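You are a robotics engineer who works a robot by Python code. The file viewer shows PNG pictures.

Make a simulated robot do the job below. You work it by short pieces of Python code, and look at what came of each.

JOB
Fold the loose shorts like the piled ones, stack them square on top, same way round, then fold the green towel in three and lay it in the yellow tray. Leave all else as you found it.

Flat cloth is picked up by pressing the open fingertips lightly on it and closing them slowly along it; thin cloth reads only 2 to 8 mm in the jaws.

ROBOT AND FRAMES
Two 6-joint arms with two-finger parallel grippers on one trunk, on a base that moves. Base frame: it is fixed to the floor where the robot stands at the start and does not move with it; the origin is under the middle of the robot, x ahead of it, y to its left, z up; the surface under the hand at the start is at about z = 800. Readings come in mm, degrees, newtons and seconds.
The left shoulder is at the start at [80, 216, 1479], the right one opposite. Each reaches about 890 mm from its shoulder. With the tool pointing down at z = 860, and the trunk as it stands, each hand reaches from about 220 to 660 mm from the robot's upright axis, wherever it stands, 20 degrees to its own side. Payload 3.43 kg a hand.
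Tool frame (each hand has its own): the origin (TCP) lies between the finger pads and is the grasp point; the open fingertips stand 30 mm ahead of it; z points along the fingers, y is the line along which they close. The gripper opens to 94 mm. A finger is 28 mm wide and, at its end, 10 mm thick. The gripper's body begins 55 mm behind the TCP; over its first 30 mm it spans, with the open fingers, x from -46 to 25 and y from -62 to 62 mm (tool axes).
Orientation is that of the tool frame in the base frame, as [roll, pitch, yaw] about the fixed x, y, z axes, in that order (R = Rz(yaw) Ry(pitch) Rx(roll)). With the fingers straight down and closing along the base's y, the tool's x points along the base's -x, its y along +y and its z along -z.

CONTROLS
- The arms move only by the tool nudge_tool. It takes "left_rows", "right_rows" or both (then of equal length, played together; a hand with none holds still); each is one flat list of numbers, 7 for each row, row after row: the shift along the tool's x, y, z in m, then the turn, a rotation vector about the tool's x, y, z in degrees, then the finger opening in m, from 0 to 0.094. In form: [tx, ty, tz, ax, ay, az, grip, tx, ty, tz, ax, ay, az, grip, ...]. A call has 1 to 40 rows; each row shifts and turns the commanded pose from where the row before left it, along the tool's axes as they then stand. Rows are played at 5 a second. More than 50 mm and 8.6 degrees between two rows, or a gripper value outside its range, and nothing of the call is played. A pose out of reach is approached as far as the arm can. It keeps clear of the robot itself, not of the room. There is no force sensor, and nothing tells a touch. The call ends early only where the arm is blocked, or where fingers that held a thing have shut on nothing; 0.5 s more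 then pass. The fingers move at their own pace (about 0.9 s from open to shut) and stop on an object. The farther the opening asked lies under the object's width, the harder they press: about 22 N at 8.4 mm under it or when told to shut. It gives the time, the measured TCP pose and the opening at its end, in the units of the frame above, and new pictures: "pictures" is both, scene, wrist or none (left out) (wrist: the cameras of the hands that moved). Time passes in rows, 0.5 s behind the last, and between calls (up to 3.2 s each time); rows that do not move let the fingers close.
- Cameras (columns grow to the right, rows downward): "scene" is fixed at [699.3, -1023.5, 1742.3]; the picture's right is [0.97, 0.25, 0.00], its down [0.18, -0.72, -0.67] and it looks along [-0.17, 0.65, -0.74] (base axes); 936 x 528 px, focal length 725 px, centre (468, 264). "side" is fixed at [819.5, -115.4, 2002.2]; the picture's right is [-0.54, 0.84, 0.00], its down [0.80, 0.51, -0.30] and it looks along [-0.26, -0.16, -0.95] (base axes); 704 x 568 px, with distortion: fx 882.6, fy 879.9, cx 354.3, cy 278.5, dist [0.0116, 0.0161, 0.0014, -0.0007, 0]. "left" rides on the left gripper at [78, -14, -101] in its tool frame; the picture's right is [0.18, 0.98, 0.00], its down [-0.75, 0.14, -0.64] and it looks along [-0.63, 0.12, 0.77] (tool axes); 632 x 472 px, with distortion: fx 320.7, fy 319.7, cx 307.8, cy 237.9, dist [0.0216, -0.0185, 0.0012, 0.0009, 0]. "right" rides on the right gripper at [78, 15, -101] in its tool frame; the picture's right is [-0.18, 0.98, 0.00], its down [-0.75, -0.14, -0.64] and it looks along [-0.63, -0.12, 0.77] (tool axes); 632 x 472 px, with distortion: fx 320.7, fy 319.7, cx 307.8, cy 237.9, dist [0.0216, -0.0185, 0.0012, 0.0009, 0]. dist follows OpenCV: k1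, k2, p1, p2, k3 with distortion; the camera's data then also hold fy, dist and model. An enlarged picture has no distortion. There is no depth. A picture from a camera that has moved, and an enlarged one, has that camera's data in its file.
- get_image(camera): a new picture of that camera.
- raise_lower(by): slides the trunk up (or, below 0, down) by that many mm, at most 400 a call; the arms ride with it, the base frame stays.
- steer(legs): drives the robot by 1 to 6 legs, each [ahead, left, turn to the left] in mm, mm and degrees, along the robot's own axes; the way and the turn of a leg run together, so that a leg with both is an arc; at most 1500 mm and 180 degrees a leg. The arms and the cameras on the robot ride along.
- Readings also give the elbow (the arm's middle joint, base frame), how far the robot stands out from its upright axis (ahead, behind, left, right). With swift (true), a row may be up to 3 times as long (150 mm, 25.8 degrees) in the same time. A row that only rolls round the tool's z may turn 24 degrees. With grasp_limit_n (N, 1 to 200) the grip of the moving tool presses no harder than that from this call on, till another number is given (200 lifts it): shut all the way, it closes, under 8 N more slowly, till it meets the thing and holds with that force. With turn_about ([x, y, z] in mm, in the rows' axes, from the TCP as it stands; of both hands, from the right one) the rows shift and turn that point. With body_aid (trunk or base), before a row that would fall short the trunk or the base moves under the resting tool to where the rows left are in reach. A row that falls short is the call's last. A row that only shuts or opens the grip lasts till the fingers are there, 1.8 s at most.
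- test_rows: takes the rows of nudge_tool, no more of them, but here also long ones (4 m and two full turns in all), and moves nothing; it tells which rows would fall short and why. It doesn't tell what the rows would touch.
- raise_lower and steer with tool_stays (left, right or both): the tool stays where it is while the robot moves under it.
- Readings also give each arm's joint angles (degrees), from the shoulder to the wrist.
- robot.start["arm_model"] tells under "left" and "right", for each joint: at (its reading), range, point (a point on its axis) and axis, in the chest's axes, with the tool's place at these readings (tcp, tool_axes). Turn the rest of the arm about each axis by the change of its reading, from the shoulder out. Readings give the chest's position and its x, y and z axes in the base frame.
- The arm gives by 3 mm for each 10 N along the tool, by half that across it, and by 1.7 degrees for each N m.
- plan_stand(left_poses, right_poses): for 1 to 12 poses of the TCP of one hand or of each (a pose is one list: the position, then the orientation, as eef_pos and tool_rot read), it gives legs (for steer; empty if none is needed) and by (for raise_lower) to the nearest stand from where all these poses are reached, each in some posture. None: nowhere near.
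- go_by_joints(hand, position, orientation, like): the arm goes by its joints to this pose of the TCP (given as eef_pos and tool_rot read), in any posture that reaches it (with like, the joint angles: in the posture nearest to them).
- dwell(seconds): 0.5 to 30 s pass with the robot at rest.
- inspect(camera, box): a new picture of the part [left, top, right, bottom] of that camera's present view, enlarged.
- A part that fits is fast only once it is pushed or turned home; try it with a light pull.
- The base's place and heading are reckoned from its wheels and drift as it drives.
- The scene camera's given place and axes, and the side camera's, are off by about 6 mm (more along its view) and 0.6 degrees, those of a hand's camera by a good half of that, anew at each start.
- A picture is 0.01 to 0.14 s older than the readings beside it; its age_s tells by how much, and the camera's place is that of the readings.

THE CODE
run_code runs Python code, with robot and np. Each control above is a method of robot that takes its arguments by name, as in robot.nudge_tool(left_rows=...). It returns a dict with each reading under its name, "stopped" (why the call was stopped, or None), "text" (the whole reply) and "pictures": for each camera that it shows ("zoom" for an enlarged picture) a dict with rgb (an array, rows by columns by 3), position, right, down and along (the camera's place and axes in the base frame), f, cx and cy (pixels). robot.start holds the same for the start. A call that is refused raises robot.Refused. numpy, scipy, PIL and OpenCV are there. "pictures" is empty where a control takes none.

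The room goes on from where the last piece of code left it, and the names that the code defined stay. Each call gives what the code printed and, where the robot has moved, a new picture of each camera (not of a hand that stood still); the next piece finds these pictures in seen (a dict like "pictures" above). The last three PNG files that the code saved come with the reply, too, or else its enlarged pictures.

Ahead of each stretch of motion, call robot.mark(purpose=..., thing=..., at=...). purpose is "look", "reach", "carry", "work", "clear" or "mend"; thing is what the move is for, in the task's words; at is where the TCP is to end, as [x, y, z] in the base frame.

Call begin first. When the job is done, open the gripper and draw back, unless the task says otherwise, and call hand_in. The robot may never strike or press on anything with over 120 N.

Request:
begin()

```text
The code runs in /workdir/runs/start0.
time_s: 0.0
left_eef_pos: [532.5, 6.7, 1034.0]
left_tool_rot: [179.9, 0.0, -179.9]
left_finger_gap: 93.8
left_joint angles: [-24.8, 25.0, 0.0, 84.7, -0.1, -109.8, 24.9]
left_elbow: [250.0, 137.0, 1167.0]
right_eef_pos: [392.1, -444.5, 1011.1]
right_tool_rot: [-180.0, 0.0, 180.0]
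right_finger_gap: 93.8
right_joint angles: [36.3, 7.0, 0.0, 106.4, 0.0, -113.4, -36.2]
right_elbow: [145.0, -263.0, 1124.0]
trunk travel left (down, up): [-811.0, 29.0]
robot x, y, heading: [0.6, 1.9, -0.1]
stands out: [580.0, 330.0, 310.0, 510.0]
chest position: [0.3, -0.1, 1479.3]
chest axes: [[1.0, 0.0, -0.0002], [0.0, 1.0, 0.0001], [0.0002, -0.0001, 1.0]]
at 0 s; pictures: scene, right, left, side
```

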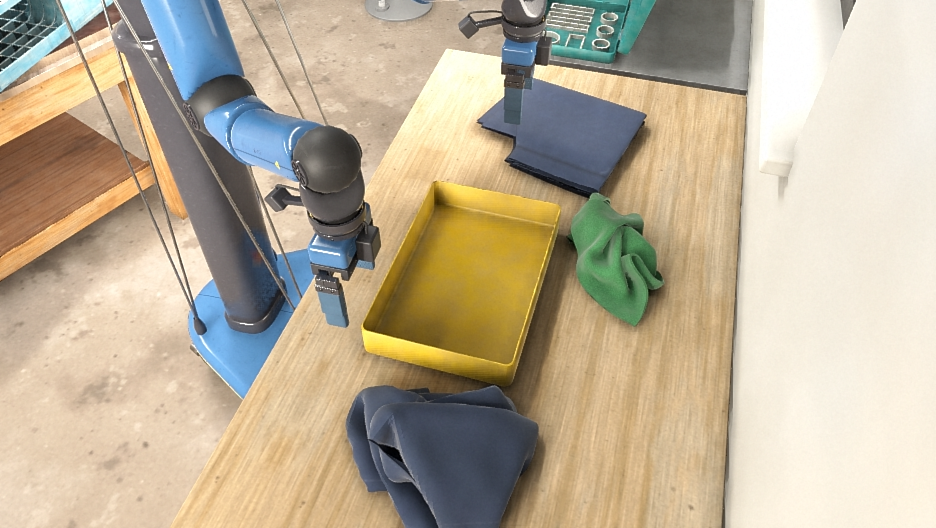

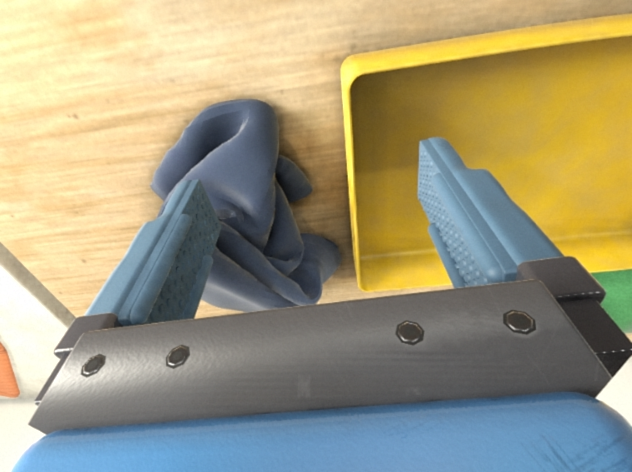

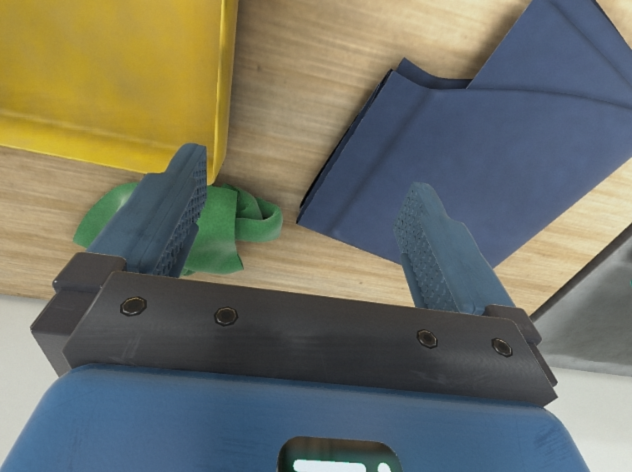

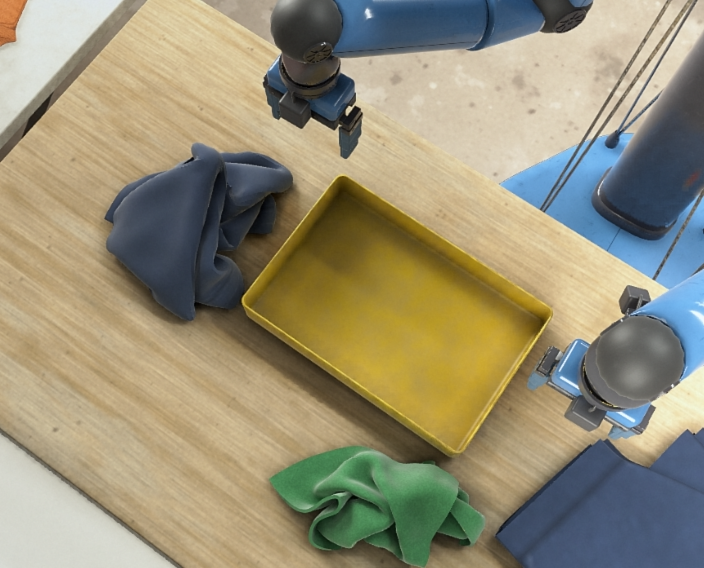

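```python
import numpy as np, cv2, json
from PIL import Image
print(robot.start.keys())
for k,v in robot.start.items():
    if k not in('pictures',): print(k, v if k!='text' else '')
for c,p in robot.start['pictures'].items():
    print(c,{k:(v if k!='rgb' else v.shape) for k,v in p.items()})
r=robot.inspect(camera='scene',box=[450,50,690,220]); Image.fromarray(r['pictures']['zoom']['rgb']).save('a.png')
print({k:(v if k!='rgb' else v.shape) for k,v in r['pictures']['zoom'].items()})
r=robot.inspect(camera='scene',box=[310,350,580,528]); Image.fromarray(r['pictures']['zoom']['rgb']).save('b.png')
r=robot.inspect(camera='side',box=[80,120,320,340]); Image.fromarray(r['pictures']['zoom']['rgb']).save('c.png')
```

```text
dict_keys(['stopped', 'text', 'time_s', 'left_eef_pos', 'left_tool_rot', 'left_finger_gap', 'left_joint angles', 'left_elbow', 'right_eef_pos', 'right_tool_rot', 'right_finger_gap', 'right_joint angles', 'right_elbow', 'trunk travel left (down, up)', 'robot x, y, heading', 'stands out', 'chest position', 'chest axes', 'pictures', 'arm_model'])
stopped None
text 
time_s 0.0
left_eef_pos [532.5, 6.7, 1034.0]
left_tool_rot [179.9, 0.0, -179.9]
left_finger_gap 93.8
left_joint angles [-24.8, 25.0, 0.0, 84.7, -0.1, -109.8, 24.9]
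left_elbow [250.0, 137.0, 1167.0]
right_eef_pos [392.1, -444.5, 1011.1]
right_tool_rot [-180.0, 0.0, 180.0]
right_finger_gap 93.8
right_joint angles [36.3, 7.0, 0.0, 106.4, 0.0, -113.4, -36.2]
right_elbow [145.0, -263.0, 1124.0]
trunk travel left (down, up) [-811.0, 29.0]
robot x, y, heading [0.6, 1.9, -0.1]
stands out [580.0, 330.0, 310.0, 510.0]
chest position [0.3, -0.1, 1479.3]
chest axes [[1.0, 0.0, -0.0002], [0.0, 1.0, 0.0001], [0.0002, -0.0001, 1.0]]
arm_model {'left': {'at': [-24.83, 25.03, 0.0, 84.75, -0.1, -109.8, 24.88], 'range': [[-107.0, 107.0], [-66.0, 124.0], [0.0, 0.0], [2.0, 147.0], [-164.0, 164.0], [-115.0, 115.0], [-172.0, 172.0]], 'point': [[79.7, 215.8, 102.1], [79.7, 215.8, 0.2], [121.5, 196.4, -98.3], [249.4, 137.3, -312.5], [347.5, 91.9, -312.9], [531.9, 6.5, -239.8], [532.0, 6.7, -309.8]], 'axis': [[-0.0002, 0.0001, 1.0], [-0.4199, -0.9076, 0.0], [0.0, 0.0, 0.0], [-0.4199, -0.9076, 0.0], [-0.854, 0.3951, -0.3386], [-0.4193, -0.9078, -0.0017], [-0.0005, -0.0016, 1.0]], 'slides': [False, False, False, False, False, False, False], 'tcp': [532.0, 6.9, -444.8], 'tool_axes': [[-1.0, -0.0014, -0.0005], [-0.0015, 1.0, 0.0016], [0.0005, 0.0016, -1.0]]}, 'right': {'at': [36.25, 6.96, 0.0, 106.45, -0.02, -113.41, -36.22], 'range': [[-107.0, 107.0], [-66.0, 124.0], [0.0, 0.0], [2.0, 147.0], [-164.0, 164.0], [-115.0, 115.0], [-172.0, 172.0]], 'point': [[79.7, -215.5, 102.1], [79.7, -215.5, 0.2], [90.3, -223.3, -107.7], [144.8, -263.2, -355.0], [231.9, -327.1, -348.6], [391.7, -444.3, -262.7], [391.7, -444.3, -332.7]], 'axis': [[0.0002, -0.0001, -1.0], [-0.5914, -0.8064, -0.0001], [0.0, 0.0, 0.0], [-0.5914, -0.8064, -0.0001], [0.7399, -0.5427, 0.3975], [-0.5915, -0.8063, 0.0002], [0.0, -0.0003, -1.0]], 'slides': [False, False, False, False, False, False, False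], 'tcp': [391.7, -444.3, -467.7], 'tool_axes': [[-1.0, 0.0007, 0.0], [0.0007, 1.0, -0.0003], [0.0, -0.0003, -1.0]]}}
scene {'position': array([  699.3, -1023.5,  1742.3]), 'right': array([0.9689, 0.2476, 0.    ]), 'down': array([ 0.1841, -0.7204, -0.6687]), 'along': array([-0.1656,  0.6479, -0.7435]), 'f': 725.3, 'cx': 468.0, 'cy': 264.0, 'age_s': 0.08, 'rgb': (528, 936, 3)}
right {'position': array([ 313.9, -430.5, 1111.6]), 'right': array([ 0.1844,  0.9829, -0.0013]), 'down': array([ 0.7537, -0.1405,  0.6419]), 'along': array([ 0.6307, -0.1194, -0.7667]), 'f': 320.7, 'cx': 307.8, 'cy': 237.9, 'fy': 319.7, 'dist': array([ 0.0216, -0.0185,  0.0012,  0.0009,  0.    ]), 'model': 'radial', 'age_s': 0.028, 'rgb': (472, 632, 3)}
left {'position': array([ 454.5,   -8.5, 1134.4]), 'right': array([-1.858e-01,  9.825e-01,  8.000e-04]), 'down': array([0.7531, 0.142 , 0.6423]), 'along': array([ 0.631 ,  0.12  , -0.7664]), 'f': 320.7, 'cx': 307.8, 'cy': 237.9, 'fy': 319.7, 'dist': array([ 0.0216, -0.0185,  0.0012,  0.0009,  0.    ]), 'model': 'radial', 'age_s': 0.027, 'rgb': (472, 632, 3)}
side {'position': array([ 819.5, -115.4, 2002.2]), 'right': array([-0.5379,  0.843 ,  0.    ]), 'down': array([ 0.8029,  0.5123, -0.3048]), 'along': array([-0.257 , -0.164 , -0.9524]), 'f': 882.6, 'cx': 354.3, 'cy': 278.5, 'fy': 879.9, 'dist': array([ 0.0116,  0.0161,  0.0014, -0.0007,  0.    ]), 'model': 'radial', 'age_s': 0.052, 'rgb': (568, 704, 3)}
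{'position': array([  699.3, -1023.5,  1742.3]), 'right': array([0.9689, 0.2476, 0.    ]), 'down': array([ 0.1841, -0.7204, -0.6687]), 'along': array([-0.1656,  0.6479, -0.7435]), 'f': 2252.8, 'cx': 151.2, 'cy': 664.7, 'age_s': 0.08, 'rgb': (528, 936, 3)}
at 0 s; pictures: a.png, b.png, c.png
```

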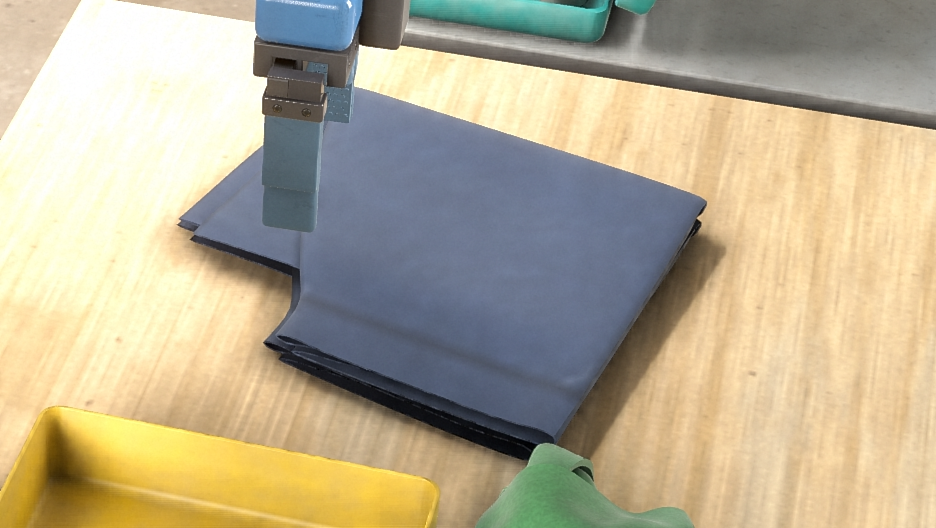

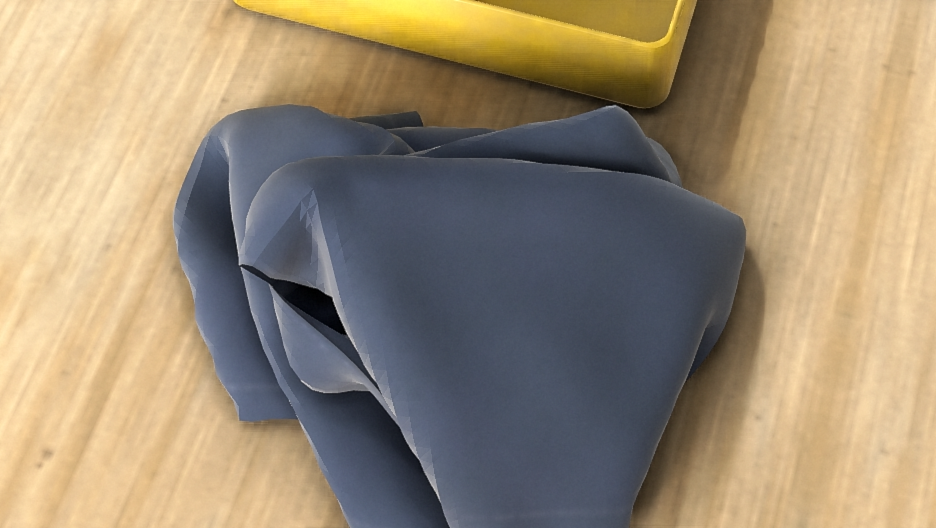

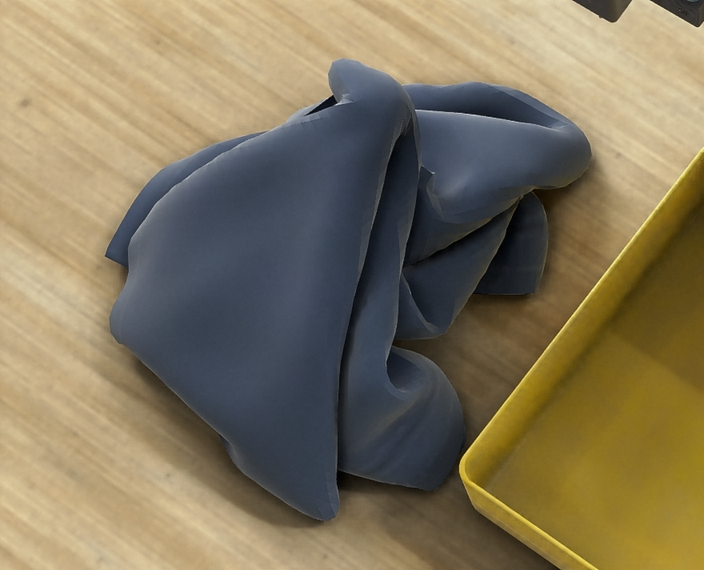

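```python
from scipy.spatial.transform import Rotation as Rot
def camK(p):
    return np.array([[p['f'],0,p['cx']],[0,p.get('fy',p['f']),p['cy']],[0,0,1.]]), np.array(p.get('dist',np.zeros(5)),float)
def camR(p): return np.array([p['right'],p['down'],p['along']],float)
def proj(p,X):
    X=np.atleast_2d(np.array(X,float)); K,d=camK(p)
    Y=(X-p['position'])@camR(p).T
    x=Y[:,0]/Y[:,2]; y=Y[:,1]/Y[:,2]; r2=x*x+y*y
    rad=1+d[0]*r2+d[1]*r2*r2+d[4]*r2**3
    xd=x*rad+2*d[2]*x*y+d[3]*(r2+2*x*x); yd=y*rad+d[2]*(r2+2*y*y)+2*d[3]*x*y
    uv=np.c_[K[0,0]*xd+K[0,2],K[1,1]*yd+K[1,2]]
    uv[(Y[:,2]<=1)|(r2>2.5)]=-1e4
    return uv
def ray(p,uv):
    K,d=camK(p)
    n=cv2.undistortPoints(np.array(uv,float).reshape(-1,1,2),K,d).reshape(-1,2)
    D=np.c_[n,np.ones(len(n))]@camR(p)
    return D/np.linalg.norm(D,axis=1,keepdims=True)
def unp(p,uv,z=800):
    D=ray(p,uv); t=(z-p['position'][2])/D[:,2]
    return np.squeeze(p['position']+D*t[:,None])
def tri(*pairs):
    A=np.zeros((3,3));b=np.zeros(3);L=[]
    for p,uv in pairs:
        d=ray(p,uv)[0];M=np.eye(3)-np.outer(d,d);A+=M;b+=M@p['position'];L.append((M,p['position']))
    X=np.linalg.solve(A,b)
    return X.round(1),[round(float(np.linalg.norm(M@(X-o))),1) for M,o in L]
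def ortho(p,x0=200,x1=1000,y0=-950,y1=550,z=800,s=1.0,grid=100):
    # up = +x, left = +y
    W=int((y1-y0)*s);H=int((x1-x0)*s)
    u,v=np.meshgrid(np.arange(W),np.arange(H))
    X=np.c_[(x1-v/s).ravel(),(y1-u/s).ravel(),np.full(W*H,z)]
    uv=proj(p,X).astype(np.float32).reshape(H,W,2)
    im=cv2.remap(p['rgb'],uv[...,0],uv[...,1],cv2.INTER_CUBIC).copy()
    if grid:
        ov=im.copy()
        for x in range(int(np.ceil(x0/grid))*grid,int(x1)+1,grid):
            vv=int((x1-x)*s);cv2.line(ov,(0,vv),(W,vv),(255,255,255),1);
        for y in range(int(np.ceil(y0/grid))*grid,int(y1)+1,grid):
            uu=int((y1-y)*s);cv2.line(ov,(uu,0),(uu,H),(255,255,255),1)
        im=cv2.addWeighted(ov,0.3,im,0.7,0)
        for x in range(int(np.ceil(x0/grid))*grid,int(x1)+1,grid):
            cv2.putText(im,str(x),(2,int((x1-x)*s)-2),0,0.4,(255,0,0),1)
        for y in range(int(np.ceil(y0/grid))*grid,int(y1)+1,grid):
            cv2.putText(im,str(y),(int((y1-y)*s)+2,12),0,0.4,(255,0,0),1)
    return im
def save(im,n): Image.fromarray(im).save(n)
P0=robot.start['pictures']
save(ortho(P0['scene'],s=0.9),'a.png');save(ortho(P0['side'],s=0.9),'b.png');save(ortho(P0['left'],x0=300,x1=900,y0=-150,y1=550,z=815,s=1.3),'c.png')
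```

```text
at 0 s; pictures: a.png, b.png, c.png
```

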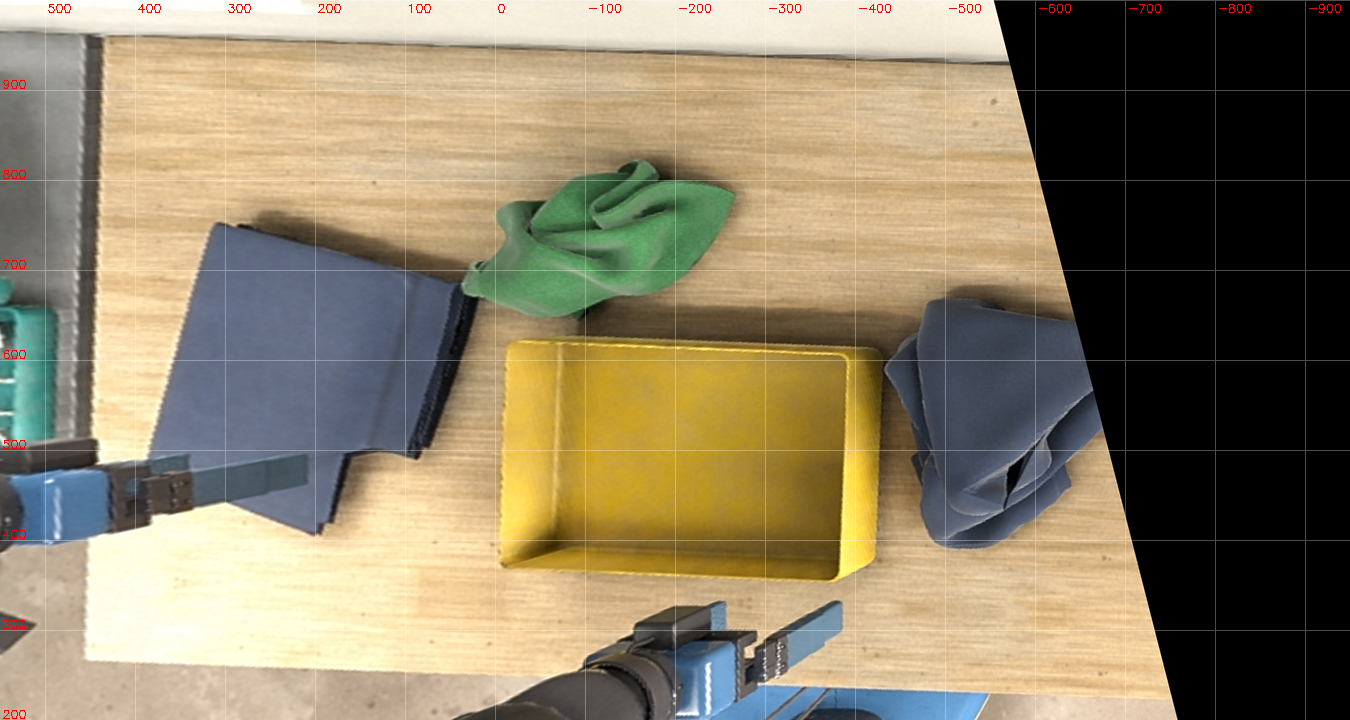

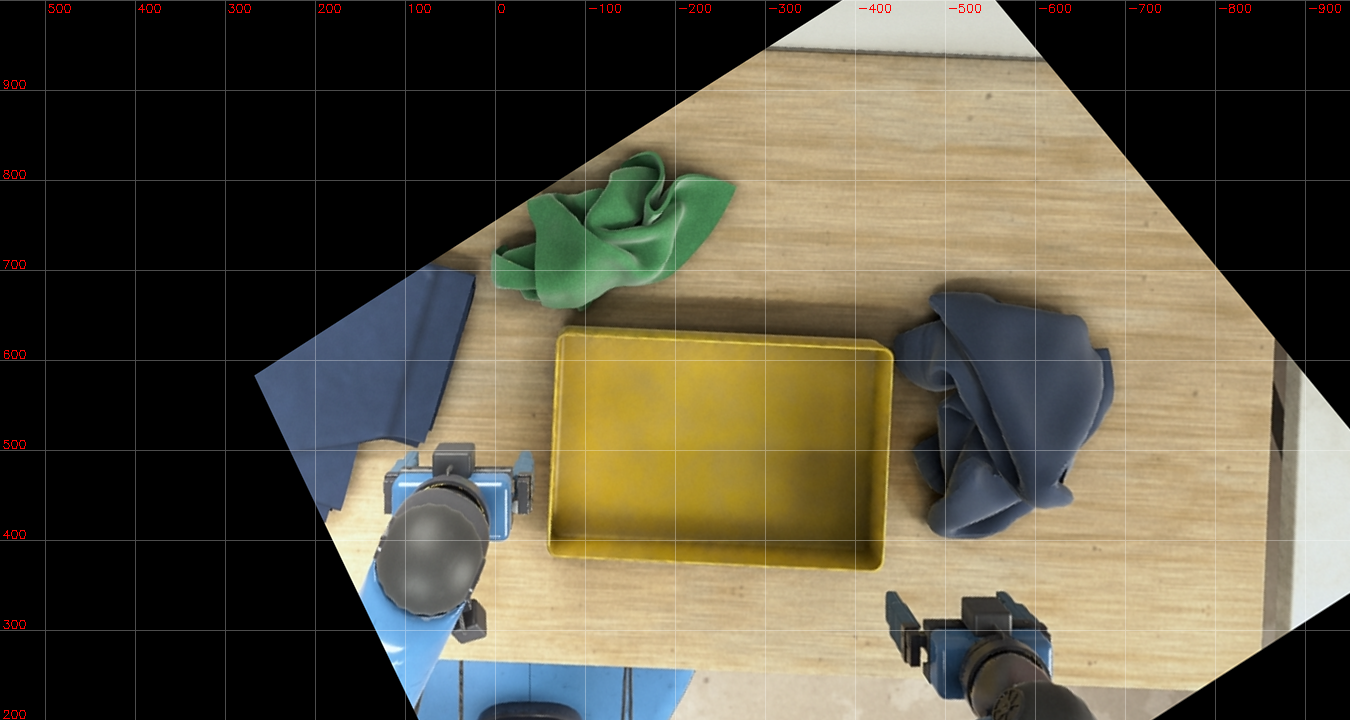

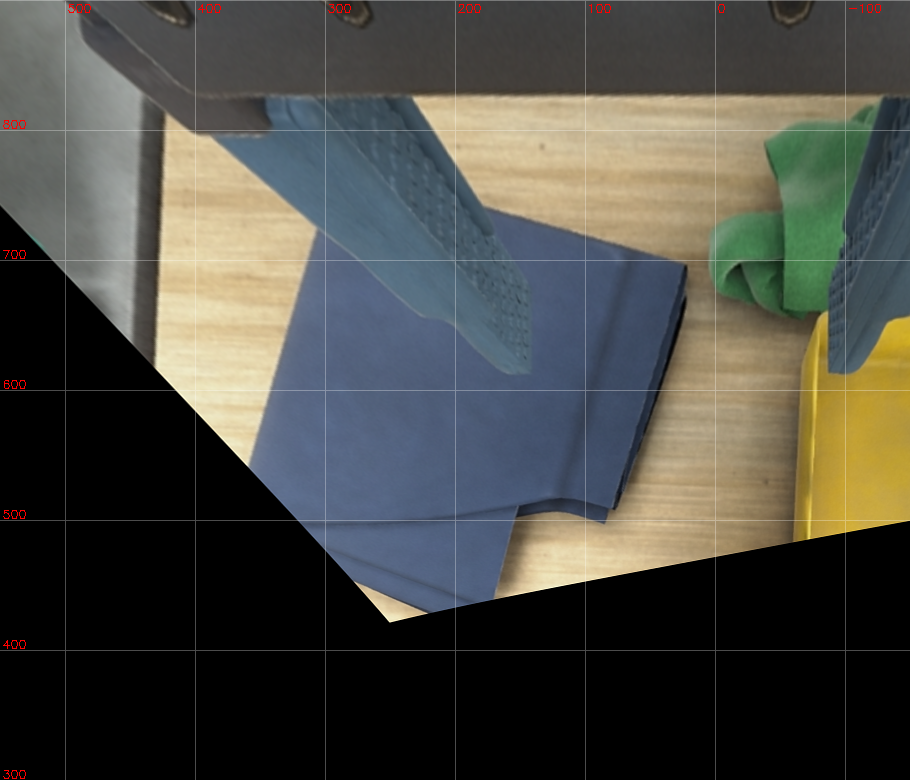

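```python
def zoom(cam,box,n=None,gain=None):
    r=robot.inspect(camera=cam,box=[int(b) for b in box]); p=r['pictures']['zoom']
    im=p['rgb']
    if gain: im=(255*(im/255.)**gain).astype(np.uint8)
    if n: save(im,n)
    return p
z1=zoom('left',[290,0,632,270],'a.png',0.7)
z2=zoom('scene',[470,100,620,205],'b.png',0.55)
z3=zoom('side',[480,400,704,568],'c.png',0.6)
```

```text
at 0 s; pictures: a.png, b.png, c.png
```

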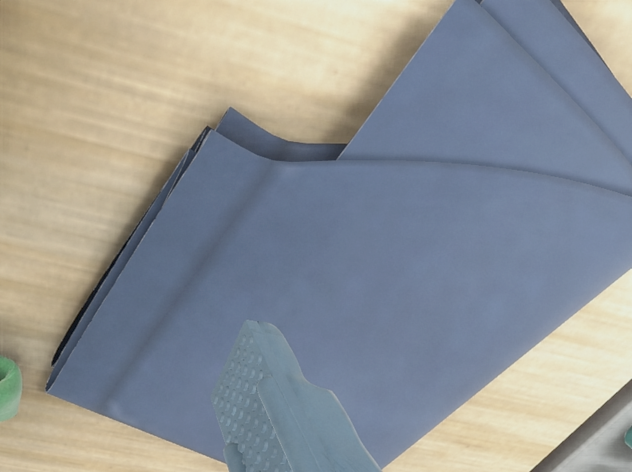

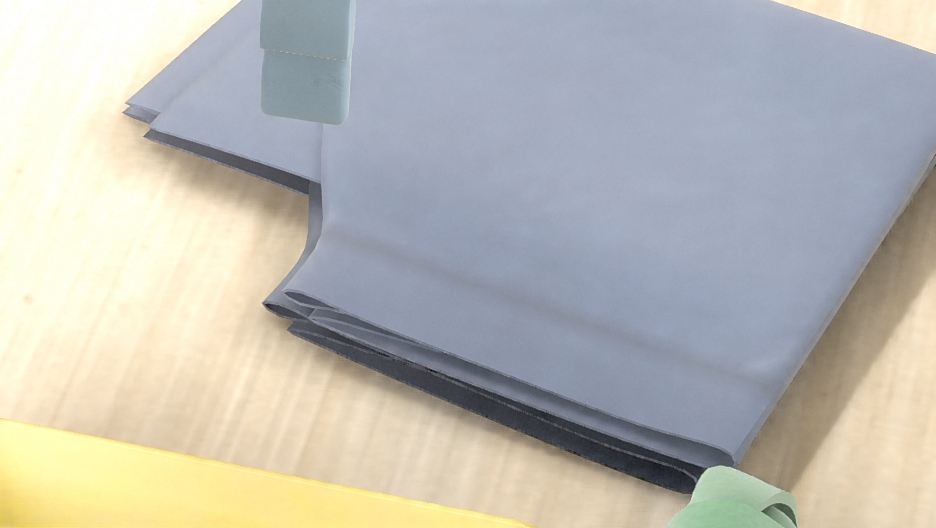

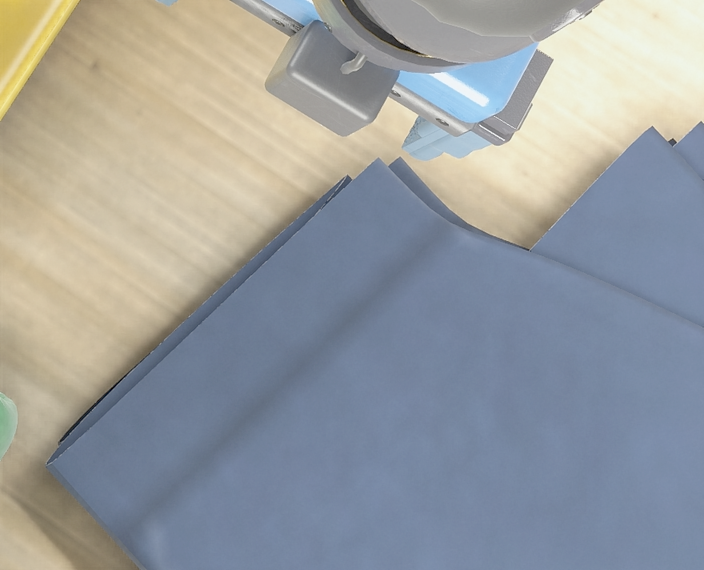

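```python
z1=zoom('scene',[570,90,670,200],'a.png',0.55)
z2=zoom('scene',[465,100,545,175],'b.png',0.55)
z3=zoom('left',[480,0,632,130],'c.png',0.6)
```

```text
at 0 s; pictures: a.png, b.png, c.png
```

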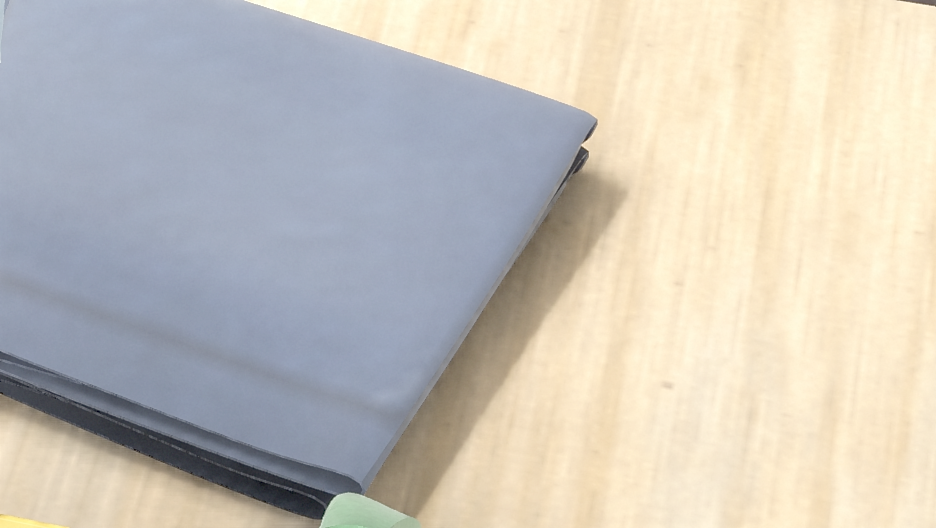

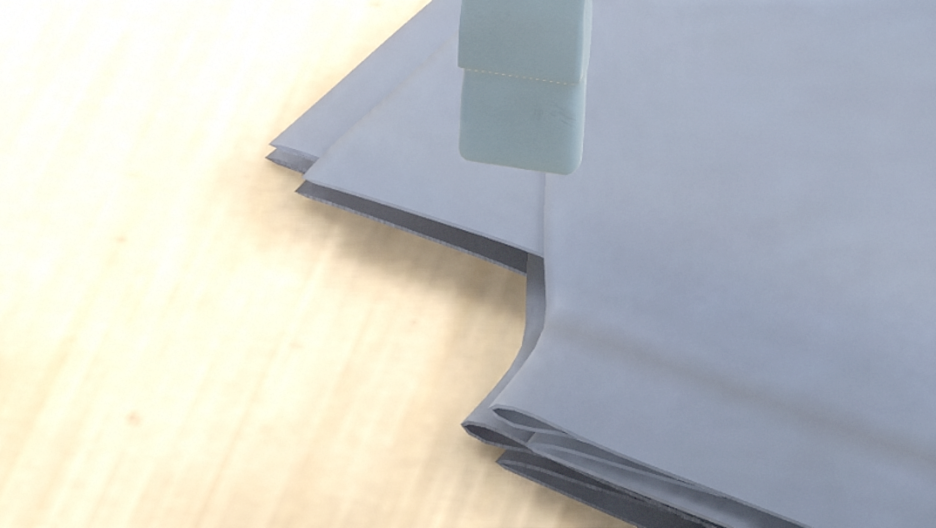

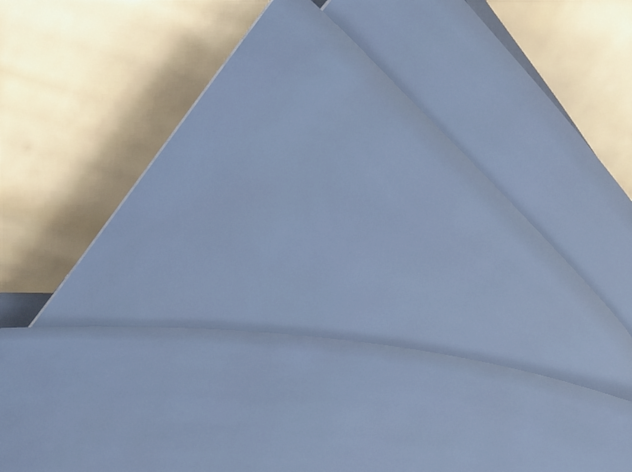

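```python
def enh(im,lo=None,hi=None,g=0.8):
    im=im.astype(float)
    lo=lo if lo is not None else 15; hi=hi if hi is not None else 150
    return (255*np.clip((im-lo)/(hi-lo),0,1)**g).astype(np.uint8)
z1=zoom('side',[180,130,310,240]);save(enh(z1['rgb']),'a.png')
z2=zoom('side',[150,220,280,330]);save(enh(z2['rgb']),'b.png')
z3=zoom('right',[140,85,360,320]);save(enh(z3['rgb'],20,190),'c.png')
```

```text
at 0 s; pictures: a.png, b.png, c.png
```

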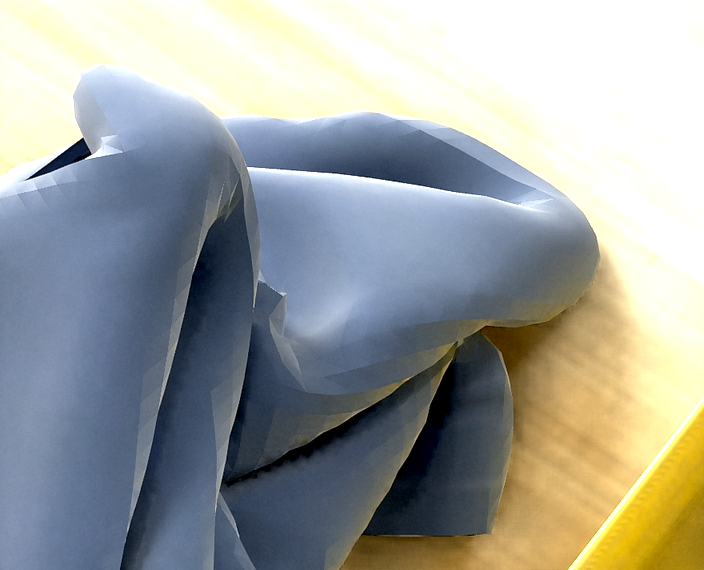

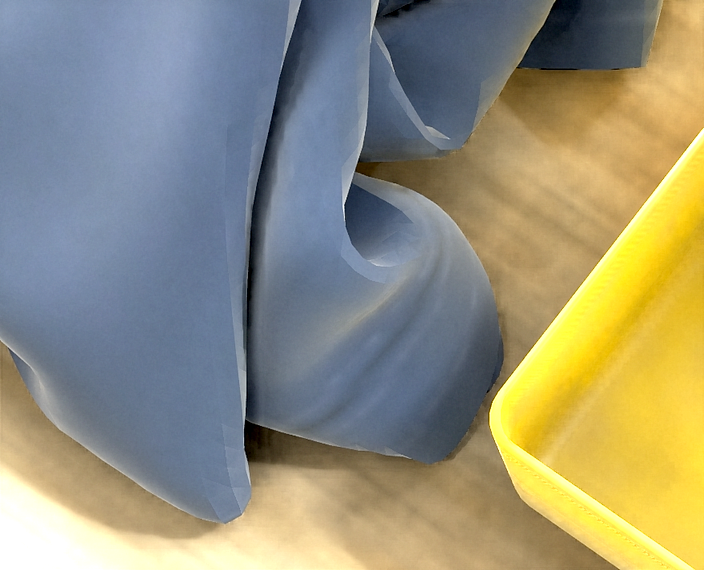

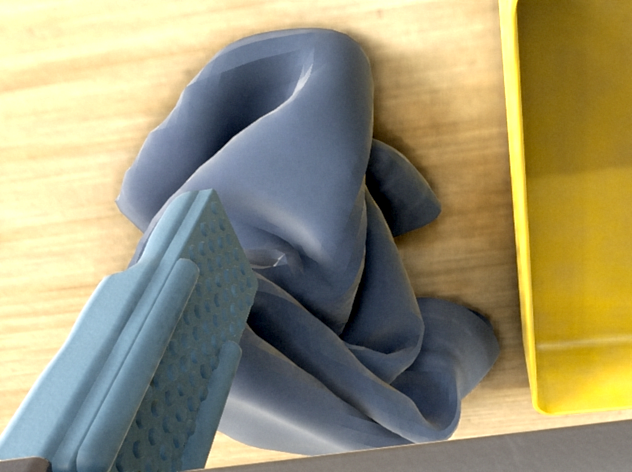

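```python
z1=zoom('right',[265,140,335,215]);a=enh(z1['rgb'],20,150)
z2=zoom('right',[280,220,350,290]);b=enh(z2['rgb'],20,170)
z3=zoom('side',[235,180,295,245]);c=enh(z3['rgb'],10,110)
z4=zoom('side',[185,245,255,320]);d=enh(z4['rgb'],20,130)
save(np.hstack([a,b]),'a.png');save(np.hstack([c,d]),'b.png')
z5=zoom('scene',[335,400,455,528]);save(enh(z5['rgb'],10,160),'c.png')
```

```text
at 0 s; pictures: a.png, b.png, c.png
```

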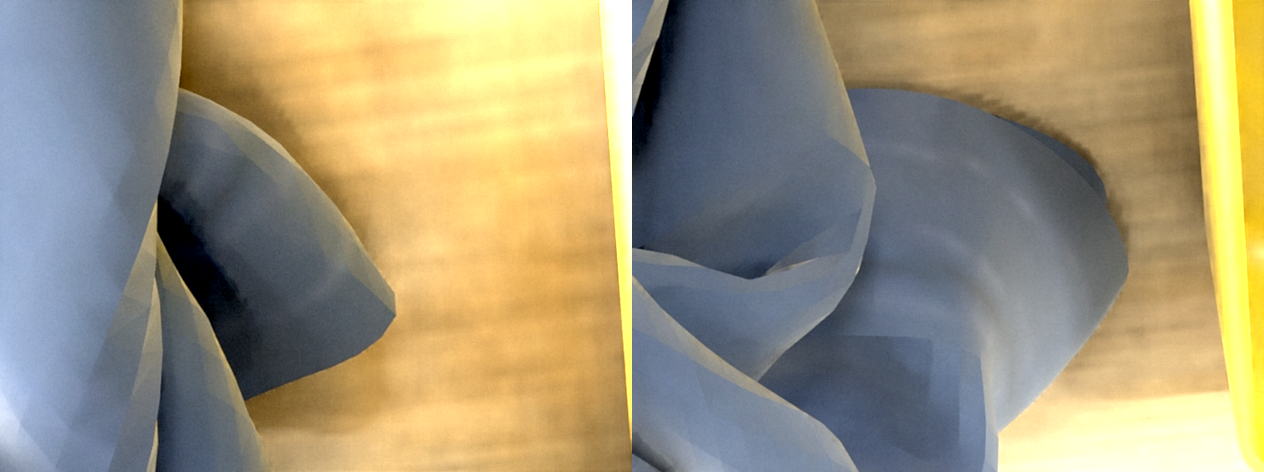

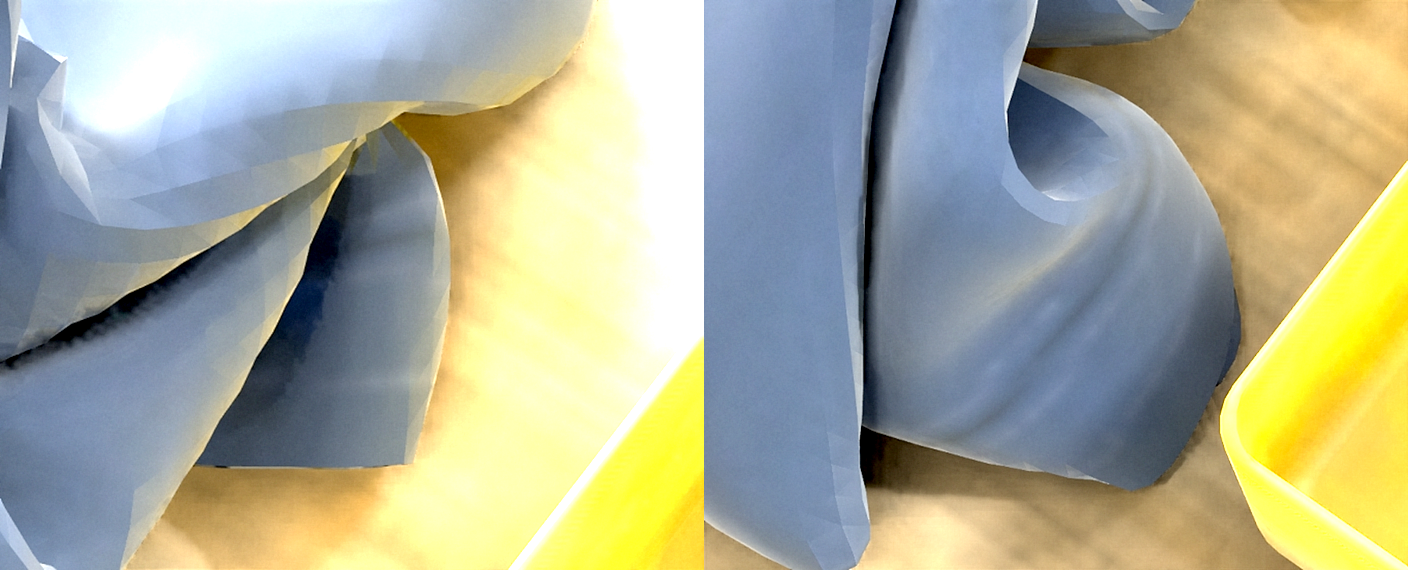

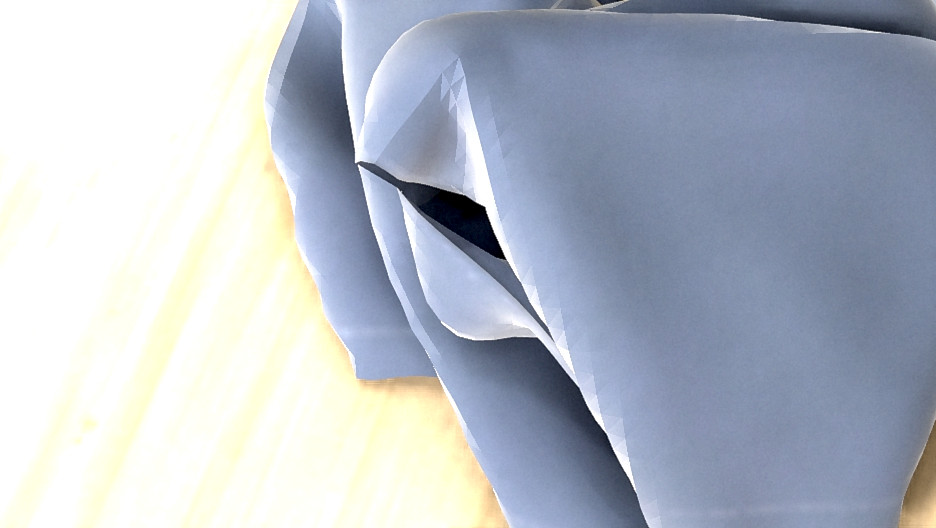

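```python
zs=zoom('side',[180,170,310,330]);zr=zoom('right',[250,130,370,300]);zc=zoom('scene',[380,360,540,450])
save(enh(zs['rgb'],10,170),'a.png');save(enh(zr['rgb'],10,200),'b.png');save(enh(zc['rgb'],10,170),'c.png')
S,C,L,R=P0['side'],P0['scene'],P0['left'],P0['right']
print('tray rim corners')
print(tri((S,[342,176]),(C,[363,326]),))
print(tri((S,[243,302]),(C,[513,368]),))
print(tri((S,[457,455]),(C,[560,205]),))
print(tri((S,[552,313]),(C,[434,182]),))
```

```text
tray rim corners
(array([ 382.3, -411.7,  850.2]), [5.8, 5.8])
(array([ 616. , -424.7,  844.3]), [1.3, 1.3])
(array([632.2, -73.3, 853.3]), [7.3, 7.3])
(array([395.8, -61.4, 844.3]), [7.7, 7.7])
at 0 s; pictures: a.png, b.png, c.png
```

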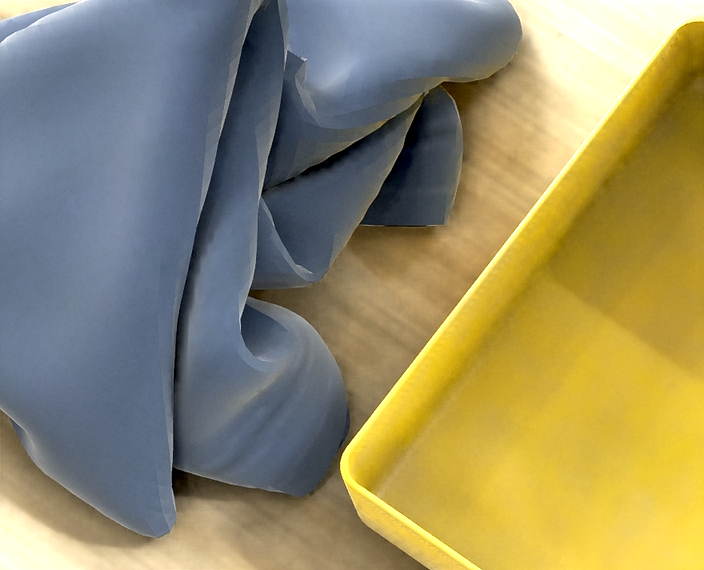

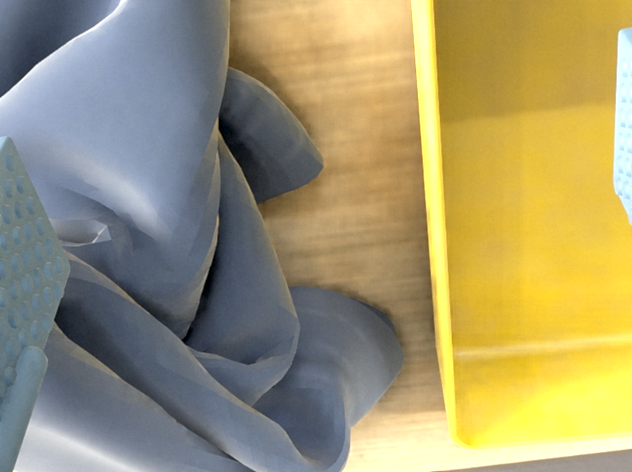

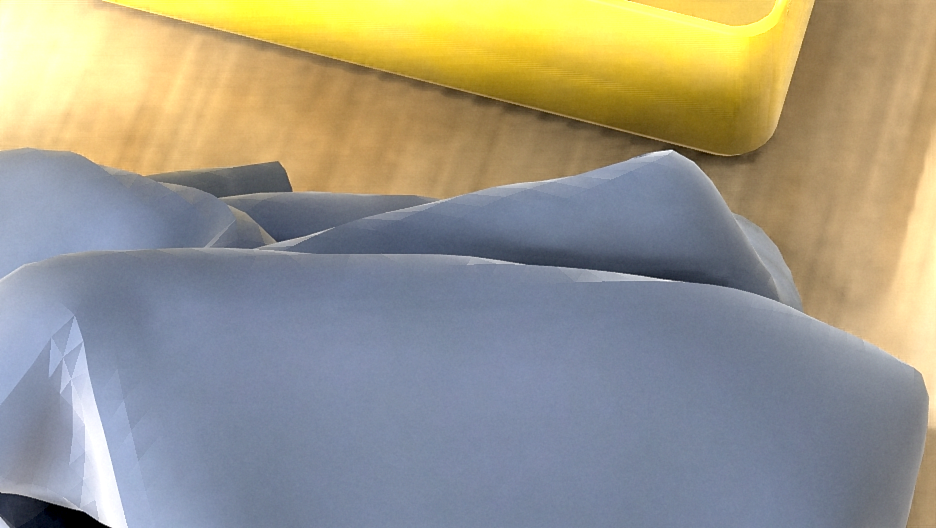

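```python
ST=robot.start
def pose(st,h): return np.array(st[h+'_eef_pos'],float), Rot.from_euler('xyz',st[h+'_tool_rot'],degrees=True).as_matrix()
def finger_pts(st,h):
    p,Rm=pose(st,h);g=st[h+'_finger_gap']/2
    pts=[]
    for s in(-1,1):
        for (x,y) in[(-14,g),(14,g),(14,g+10),(-14,g+10)]:
            pts.append(p+Rm@np.array([x,s*y,30]))
    return np.array(pts)
def draw_f(p,st,h,im=None):
    im=p['rgb'].copy() if im is None else im
    uv=proj(p,finger_pts(st,h))
    for k in(0,4): cv2.polylines(im,[np.int32(uv[k:k+4]*16)],True,(255,0,0),1,cv2.LINE_AA,4)
    return im
def zoom_at(cam,X,half,base=None):
    uv=proj(base or P0[cam],X)[0]
    W,H=P0[cam]['rgb'].shape[1],P0[cam]['rgb'].shape[0]
    return zoom(cam,[max(0,uv[0]-half),max(0,uv[1]-half*H/W),min(W,uv[0]+half),min(H,uv[1]+half*H/W)])
Z={}
for cam in('scene','side'):
    for h in('left','right'):
        p,Rm=pose(ST,h)
        Z[cam,h]=zoom_at(cam,p+Rm@[0,0,20],80 if cam=='scene' else 75)
save(np.vstack([draw_f(Z['scene',h],ST,h) for h in('left','right')]),'a.png')
save(np.hstack([draw_f(Z['side',h],ST,h) for h in('left','right')]),'b.png')
save(np.hstack([draw_f(P0[h],ST,h) for h in('left','right')]),'c.png')
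```

```text
at 0 s; pictures: a.png, b.png, c.png
```

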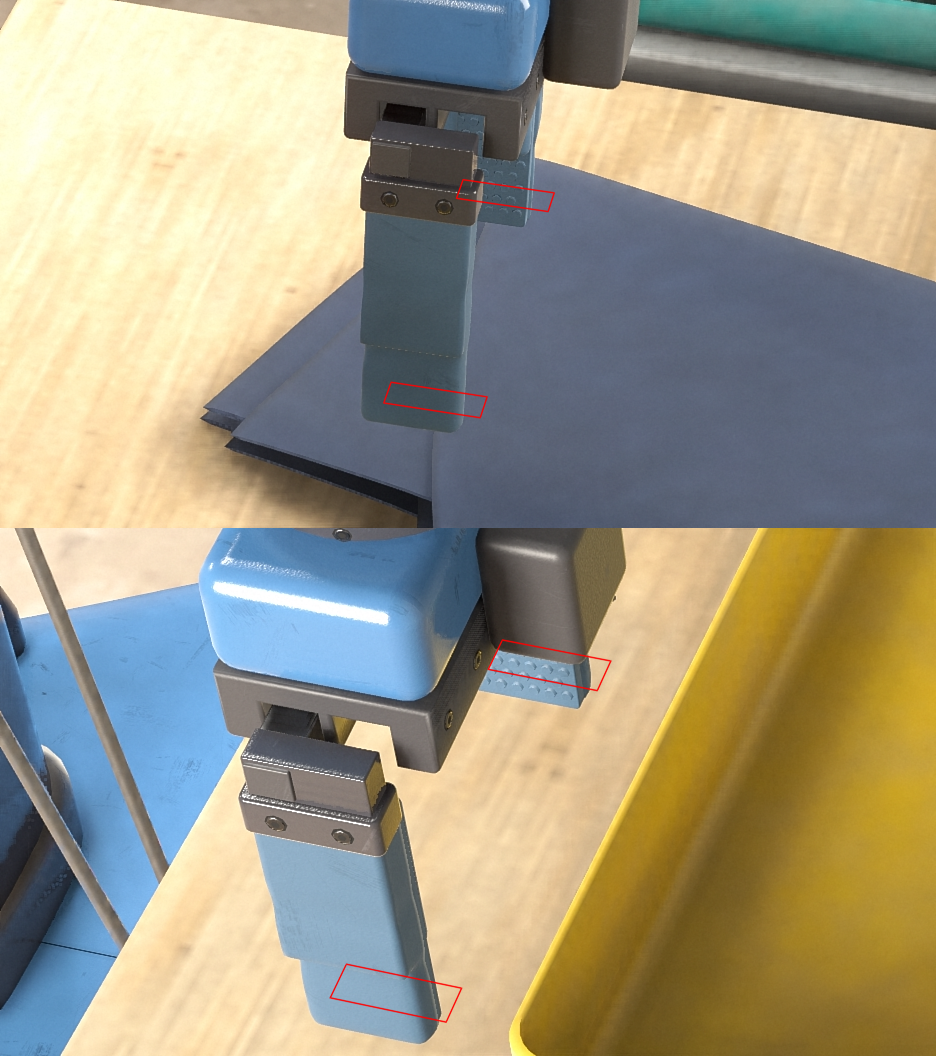

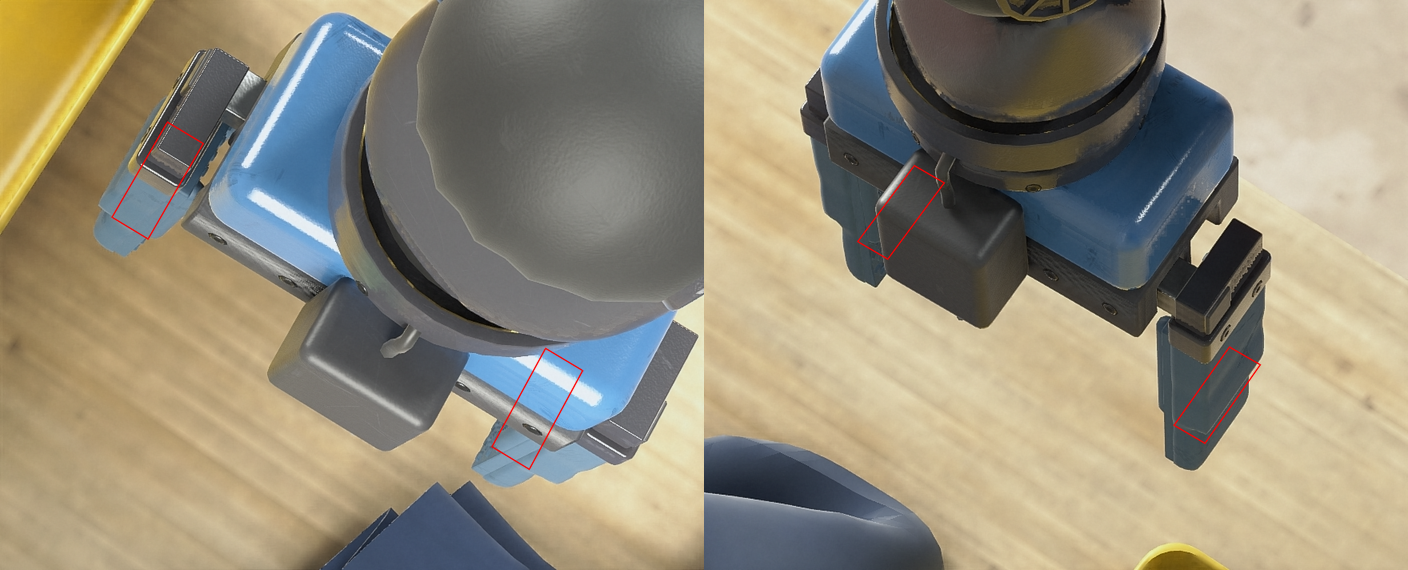

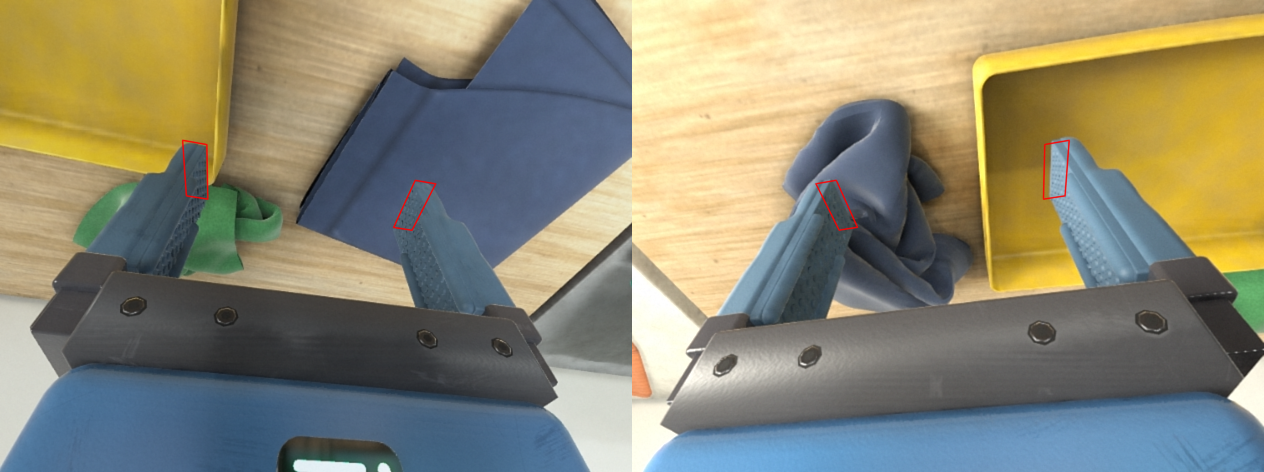

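```python
from scipy.optimize import least_squares
# table-plane matches by NCC between orthos
def gray_hp(im):
    g=cv2.cvtColor(im,cv2.COLOR_RGB2GRAY).astype(np.float32)
    return cv2.GaussianBlur(g,(0,0),1.0)-cv2.GaussianBlur(g,(0,0),7)
def woodmask(im):
    f=im.astype(int); return ((f[...,0]>f[...,2]+12)&(f[...,2]>0.42*f[...,0])&(f[...,0]>f[...,1])&(f[...,0]>110)&(f[...,1]<252))
X0,X1,Y0,Y1=240,960,-860,460
def matches(pa,pb,z=800,w=36,sr=22,thr=0.6):
    A=ortho(pa,X0,X1,Y0,Y1,z,1,0);B=ortho(pb,X0,X1,Y0,Y1,z,1,0)
    ga,gb=gray_hp(A),gray_hp(B);m=cv2.erode((woodmask(A)&woodmask(B)).astype(np.uint8),np.ones((9,9)))
    out=[]
    for v in range(w+sr,A.shape[0]-w-sr,25):
        for u in range(w+sr,A.shape[1]-w-sr,25):
            if m[v-w:v+w,u-w:u+w].mean()<0.99: continue
            r=cv2.matchTemplate(gb[v-w-sr:v+w+sr,u-w-sr:u+w+sr],ga[v-w:v+w,u-w:u+w],cv2.TM_CCOEFF_NORMED)
            _,mx,_,(j,i)=cv2.minMaxLoc(r)
            if mx<thr or min(i,j)<1 or max(i,j)>2*sr-1: continue
            dj=(r[i,j-1]-r[i,j+1])/(2*(r[i,j-1]-2*mx+r[i,j+1]));di=(r[i-1,j]-r[i+1,j])/(2*(r[i-1,j]-2*mx+r[i+1,j]))
            Xa=np.array([X1-v,Y1-u,z]);Xb=np.array([X1-(v+i+di-sr),Y1-(u+j+dj-sr),z])
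            out.append((proj(pa,Xa)[0],proj(pb,Xb)[0],Xa,Xb-Xa,mx))
    return out
M={}
for a,b in[('side','scene'),('side','right'),('scene','right'),('scene','left'),('side','left')]:
    M[a,b]=matches(P0[a],P0[b]);print(a,b,len(M[a,b]))
    for m in M[a,b][::max(1,len(M[a,b])//8)]: print('   ',m[2][:2],m[3][:2].round(1),round(m[4],2))
```

```text
side scene 80
    [ 877 -298] [-8.  -4.5] 0.93
    [ 852 -273] [-8.6 -4.6] 0.93
    [ 852 -523] [-6.6 -5.9] 0.95
    [ 827 -548] [-6.6  3. ] 0.81
    [ 802 -548] [-6.9 -5.6] 0.95
    [ 777 -548] [-7.1 -6.6] 0.97
    [ 752 -548] [-7.4 -6.8] 0.96
    [ 702 -373] [-9.  -6.2] 0.94
side right 11
    [ 527 -773] [-9.6 -5.2] 0.94
    [ 527 -798] [-9.5 -4.5] 0.88
    [ 502 -748] [-9.9 -5. ] 0.95
    [ 502 -773] [-9.8 -4.9] 0.94
    [ 477 -723] [-10.5  -4.6] 0.93
    [ 477 -748] [-10.4  -4.8] 0.93
    [ 452 -698] [-10.8  -4.5] 0.93
    [ 452 -723] [-10.7  -4.8] 0.93
    [ 427 -698] [-11.4  -4.6] 0.94
    [ 402 -673] [-11.9  -4.3] 0.96
    [ 402 -698] [-11.2   8.5] 0.65
scene right 0
scene left 7
    [777 102] [5.6 5.5] 0.94
    [777  77] [5.4 5.5] 0.94
    [777  52] [5.2 5.6] 0.96
    [727 402] [8.  4.7] 0.96
    [702 402] [8.2 4.8] 0.97
    [702 377] [8.1 4.6] 0.86
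    [677 402] [8.4 4.9] 0.96
side left 2
    [577   2] [-6.1  2.3] 0.97
    [552   2] [-6.1  2.3] 0.96
at 0 s; pictures: none, as the robot has not moved
```

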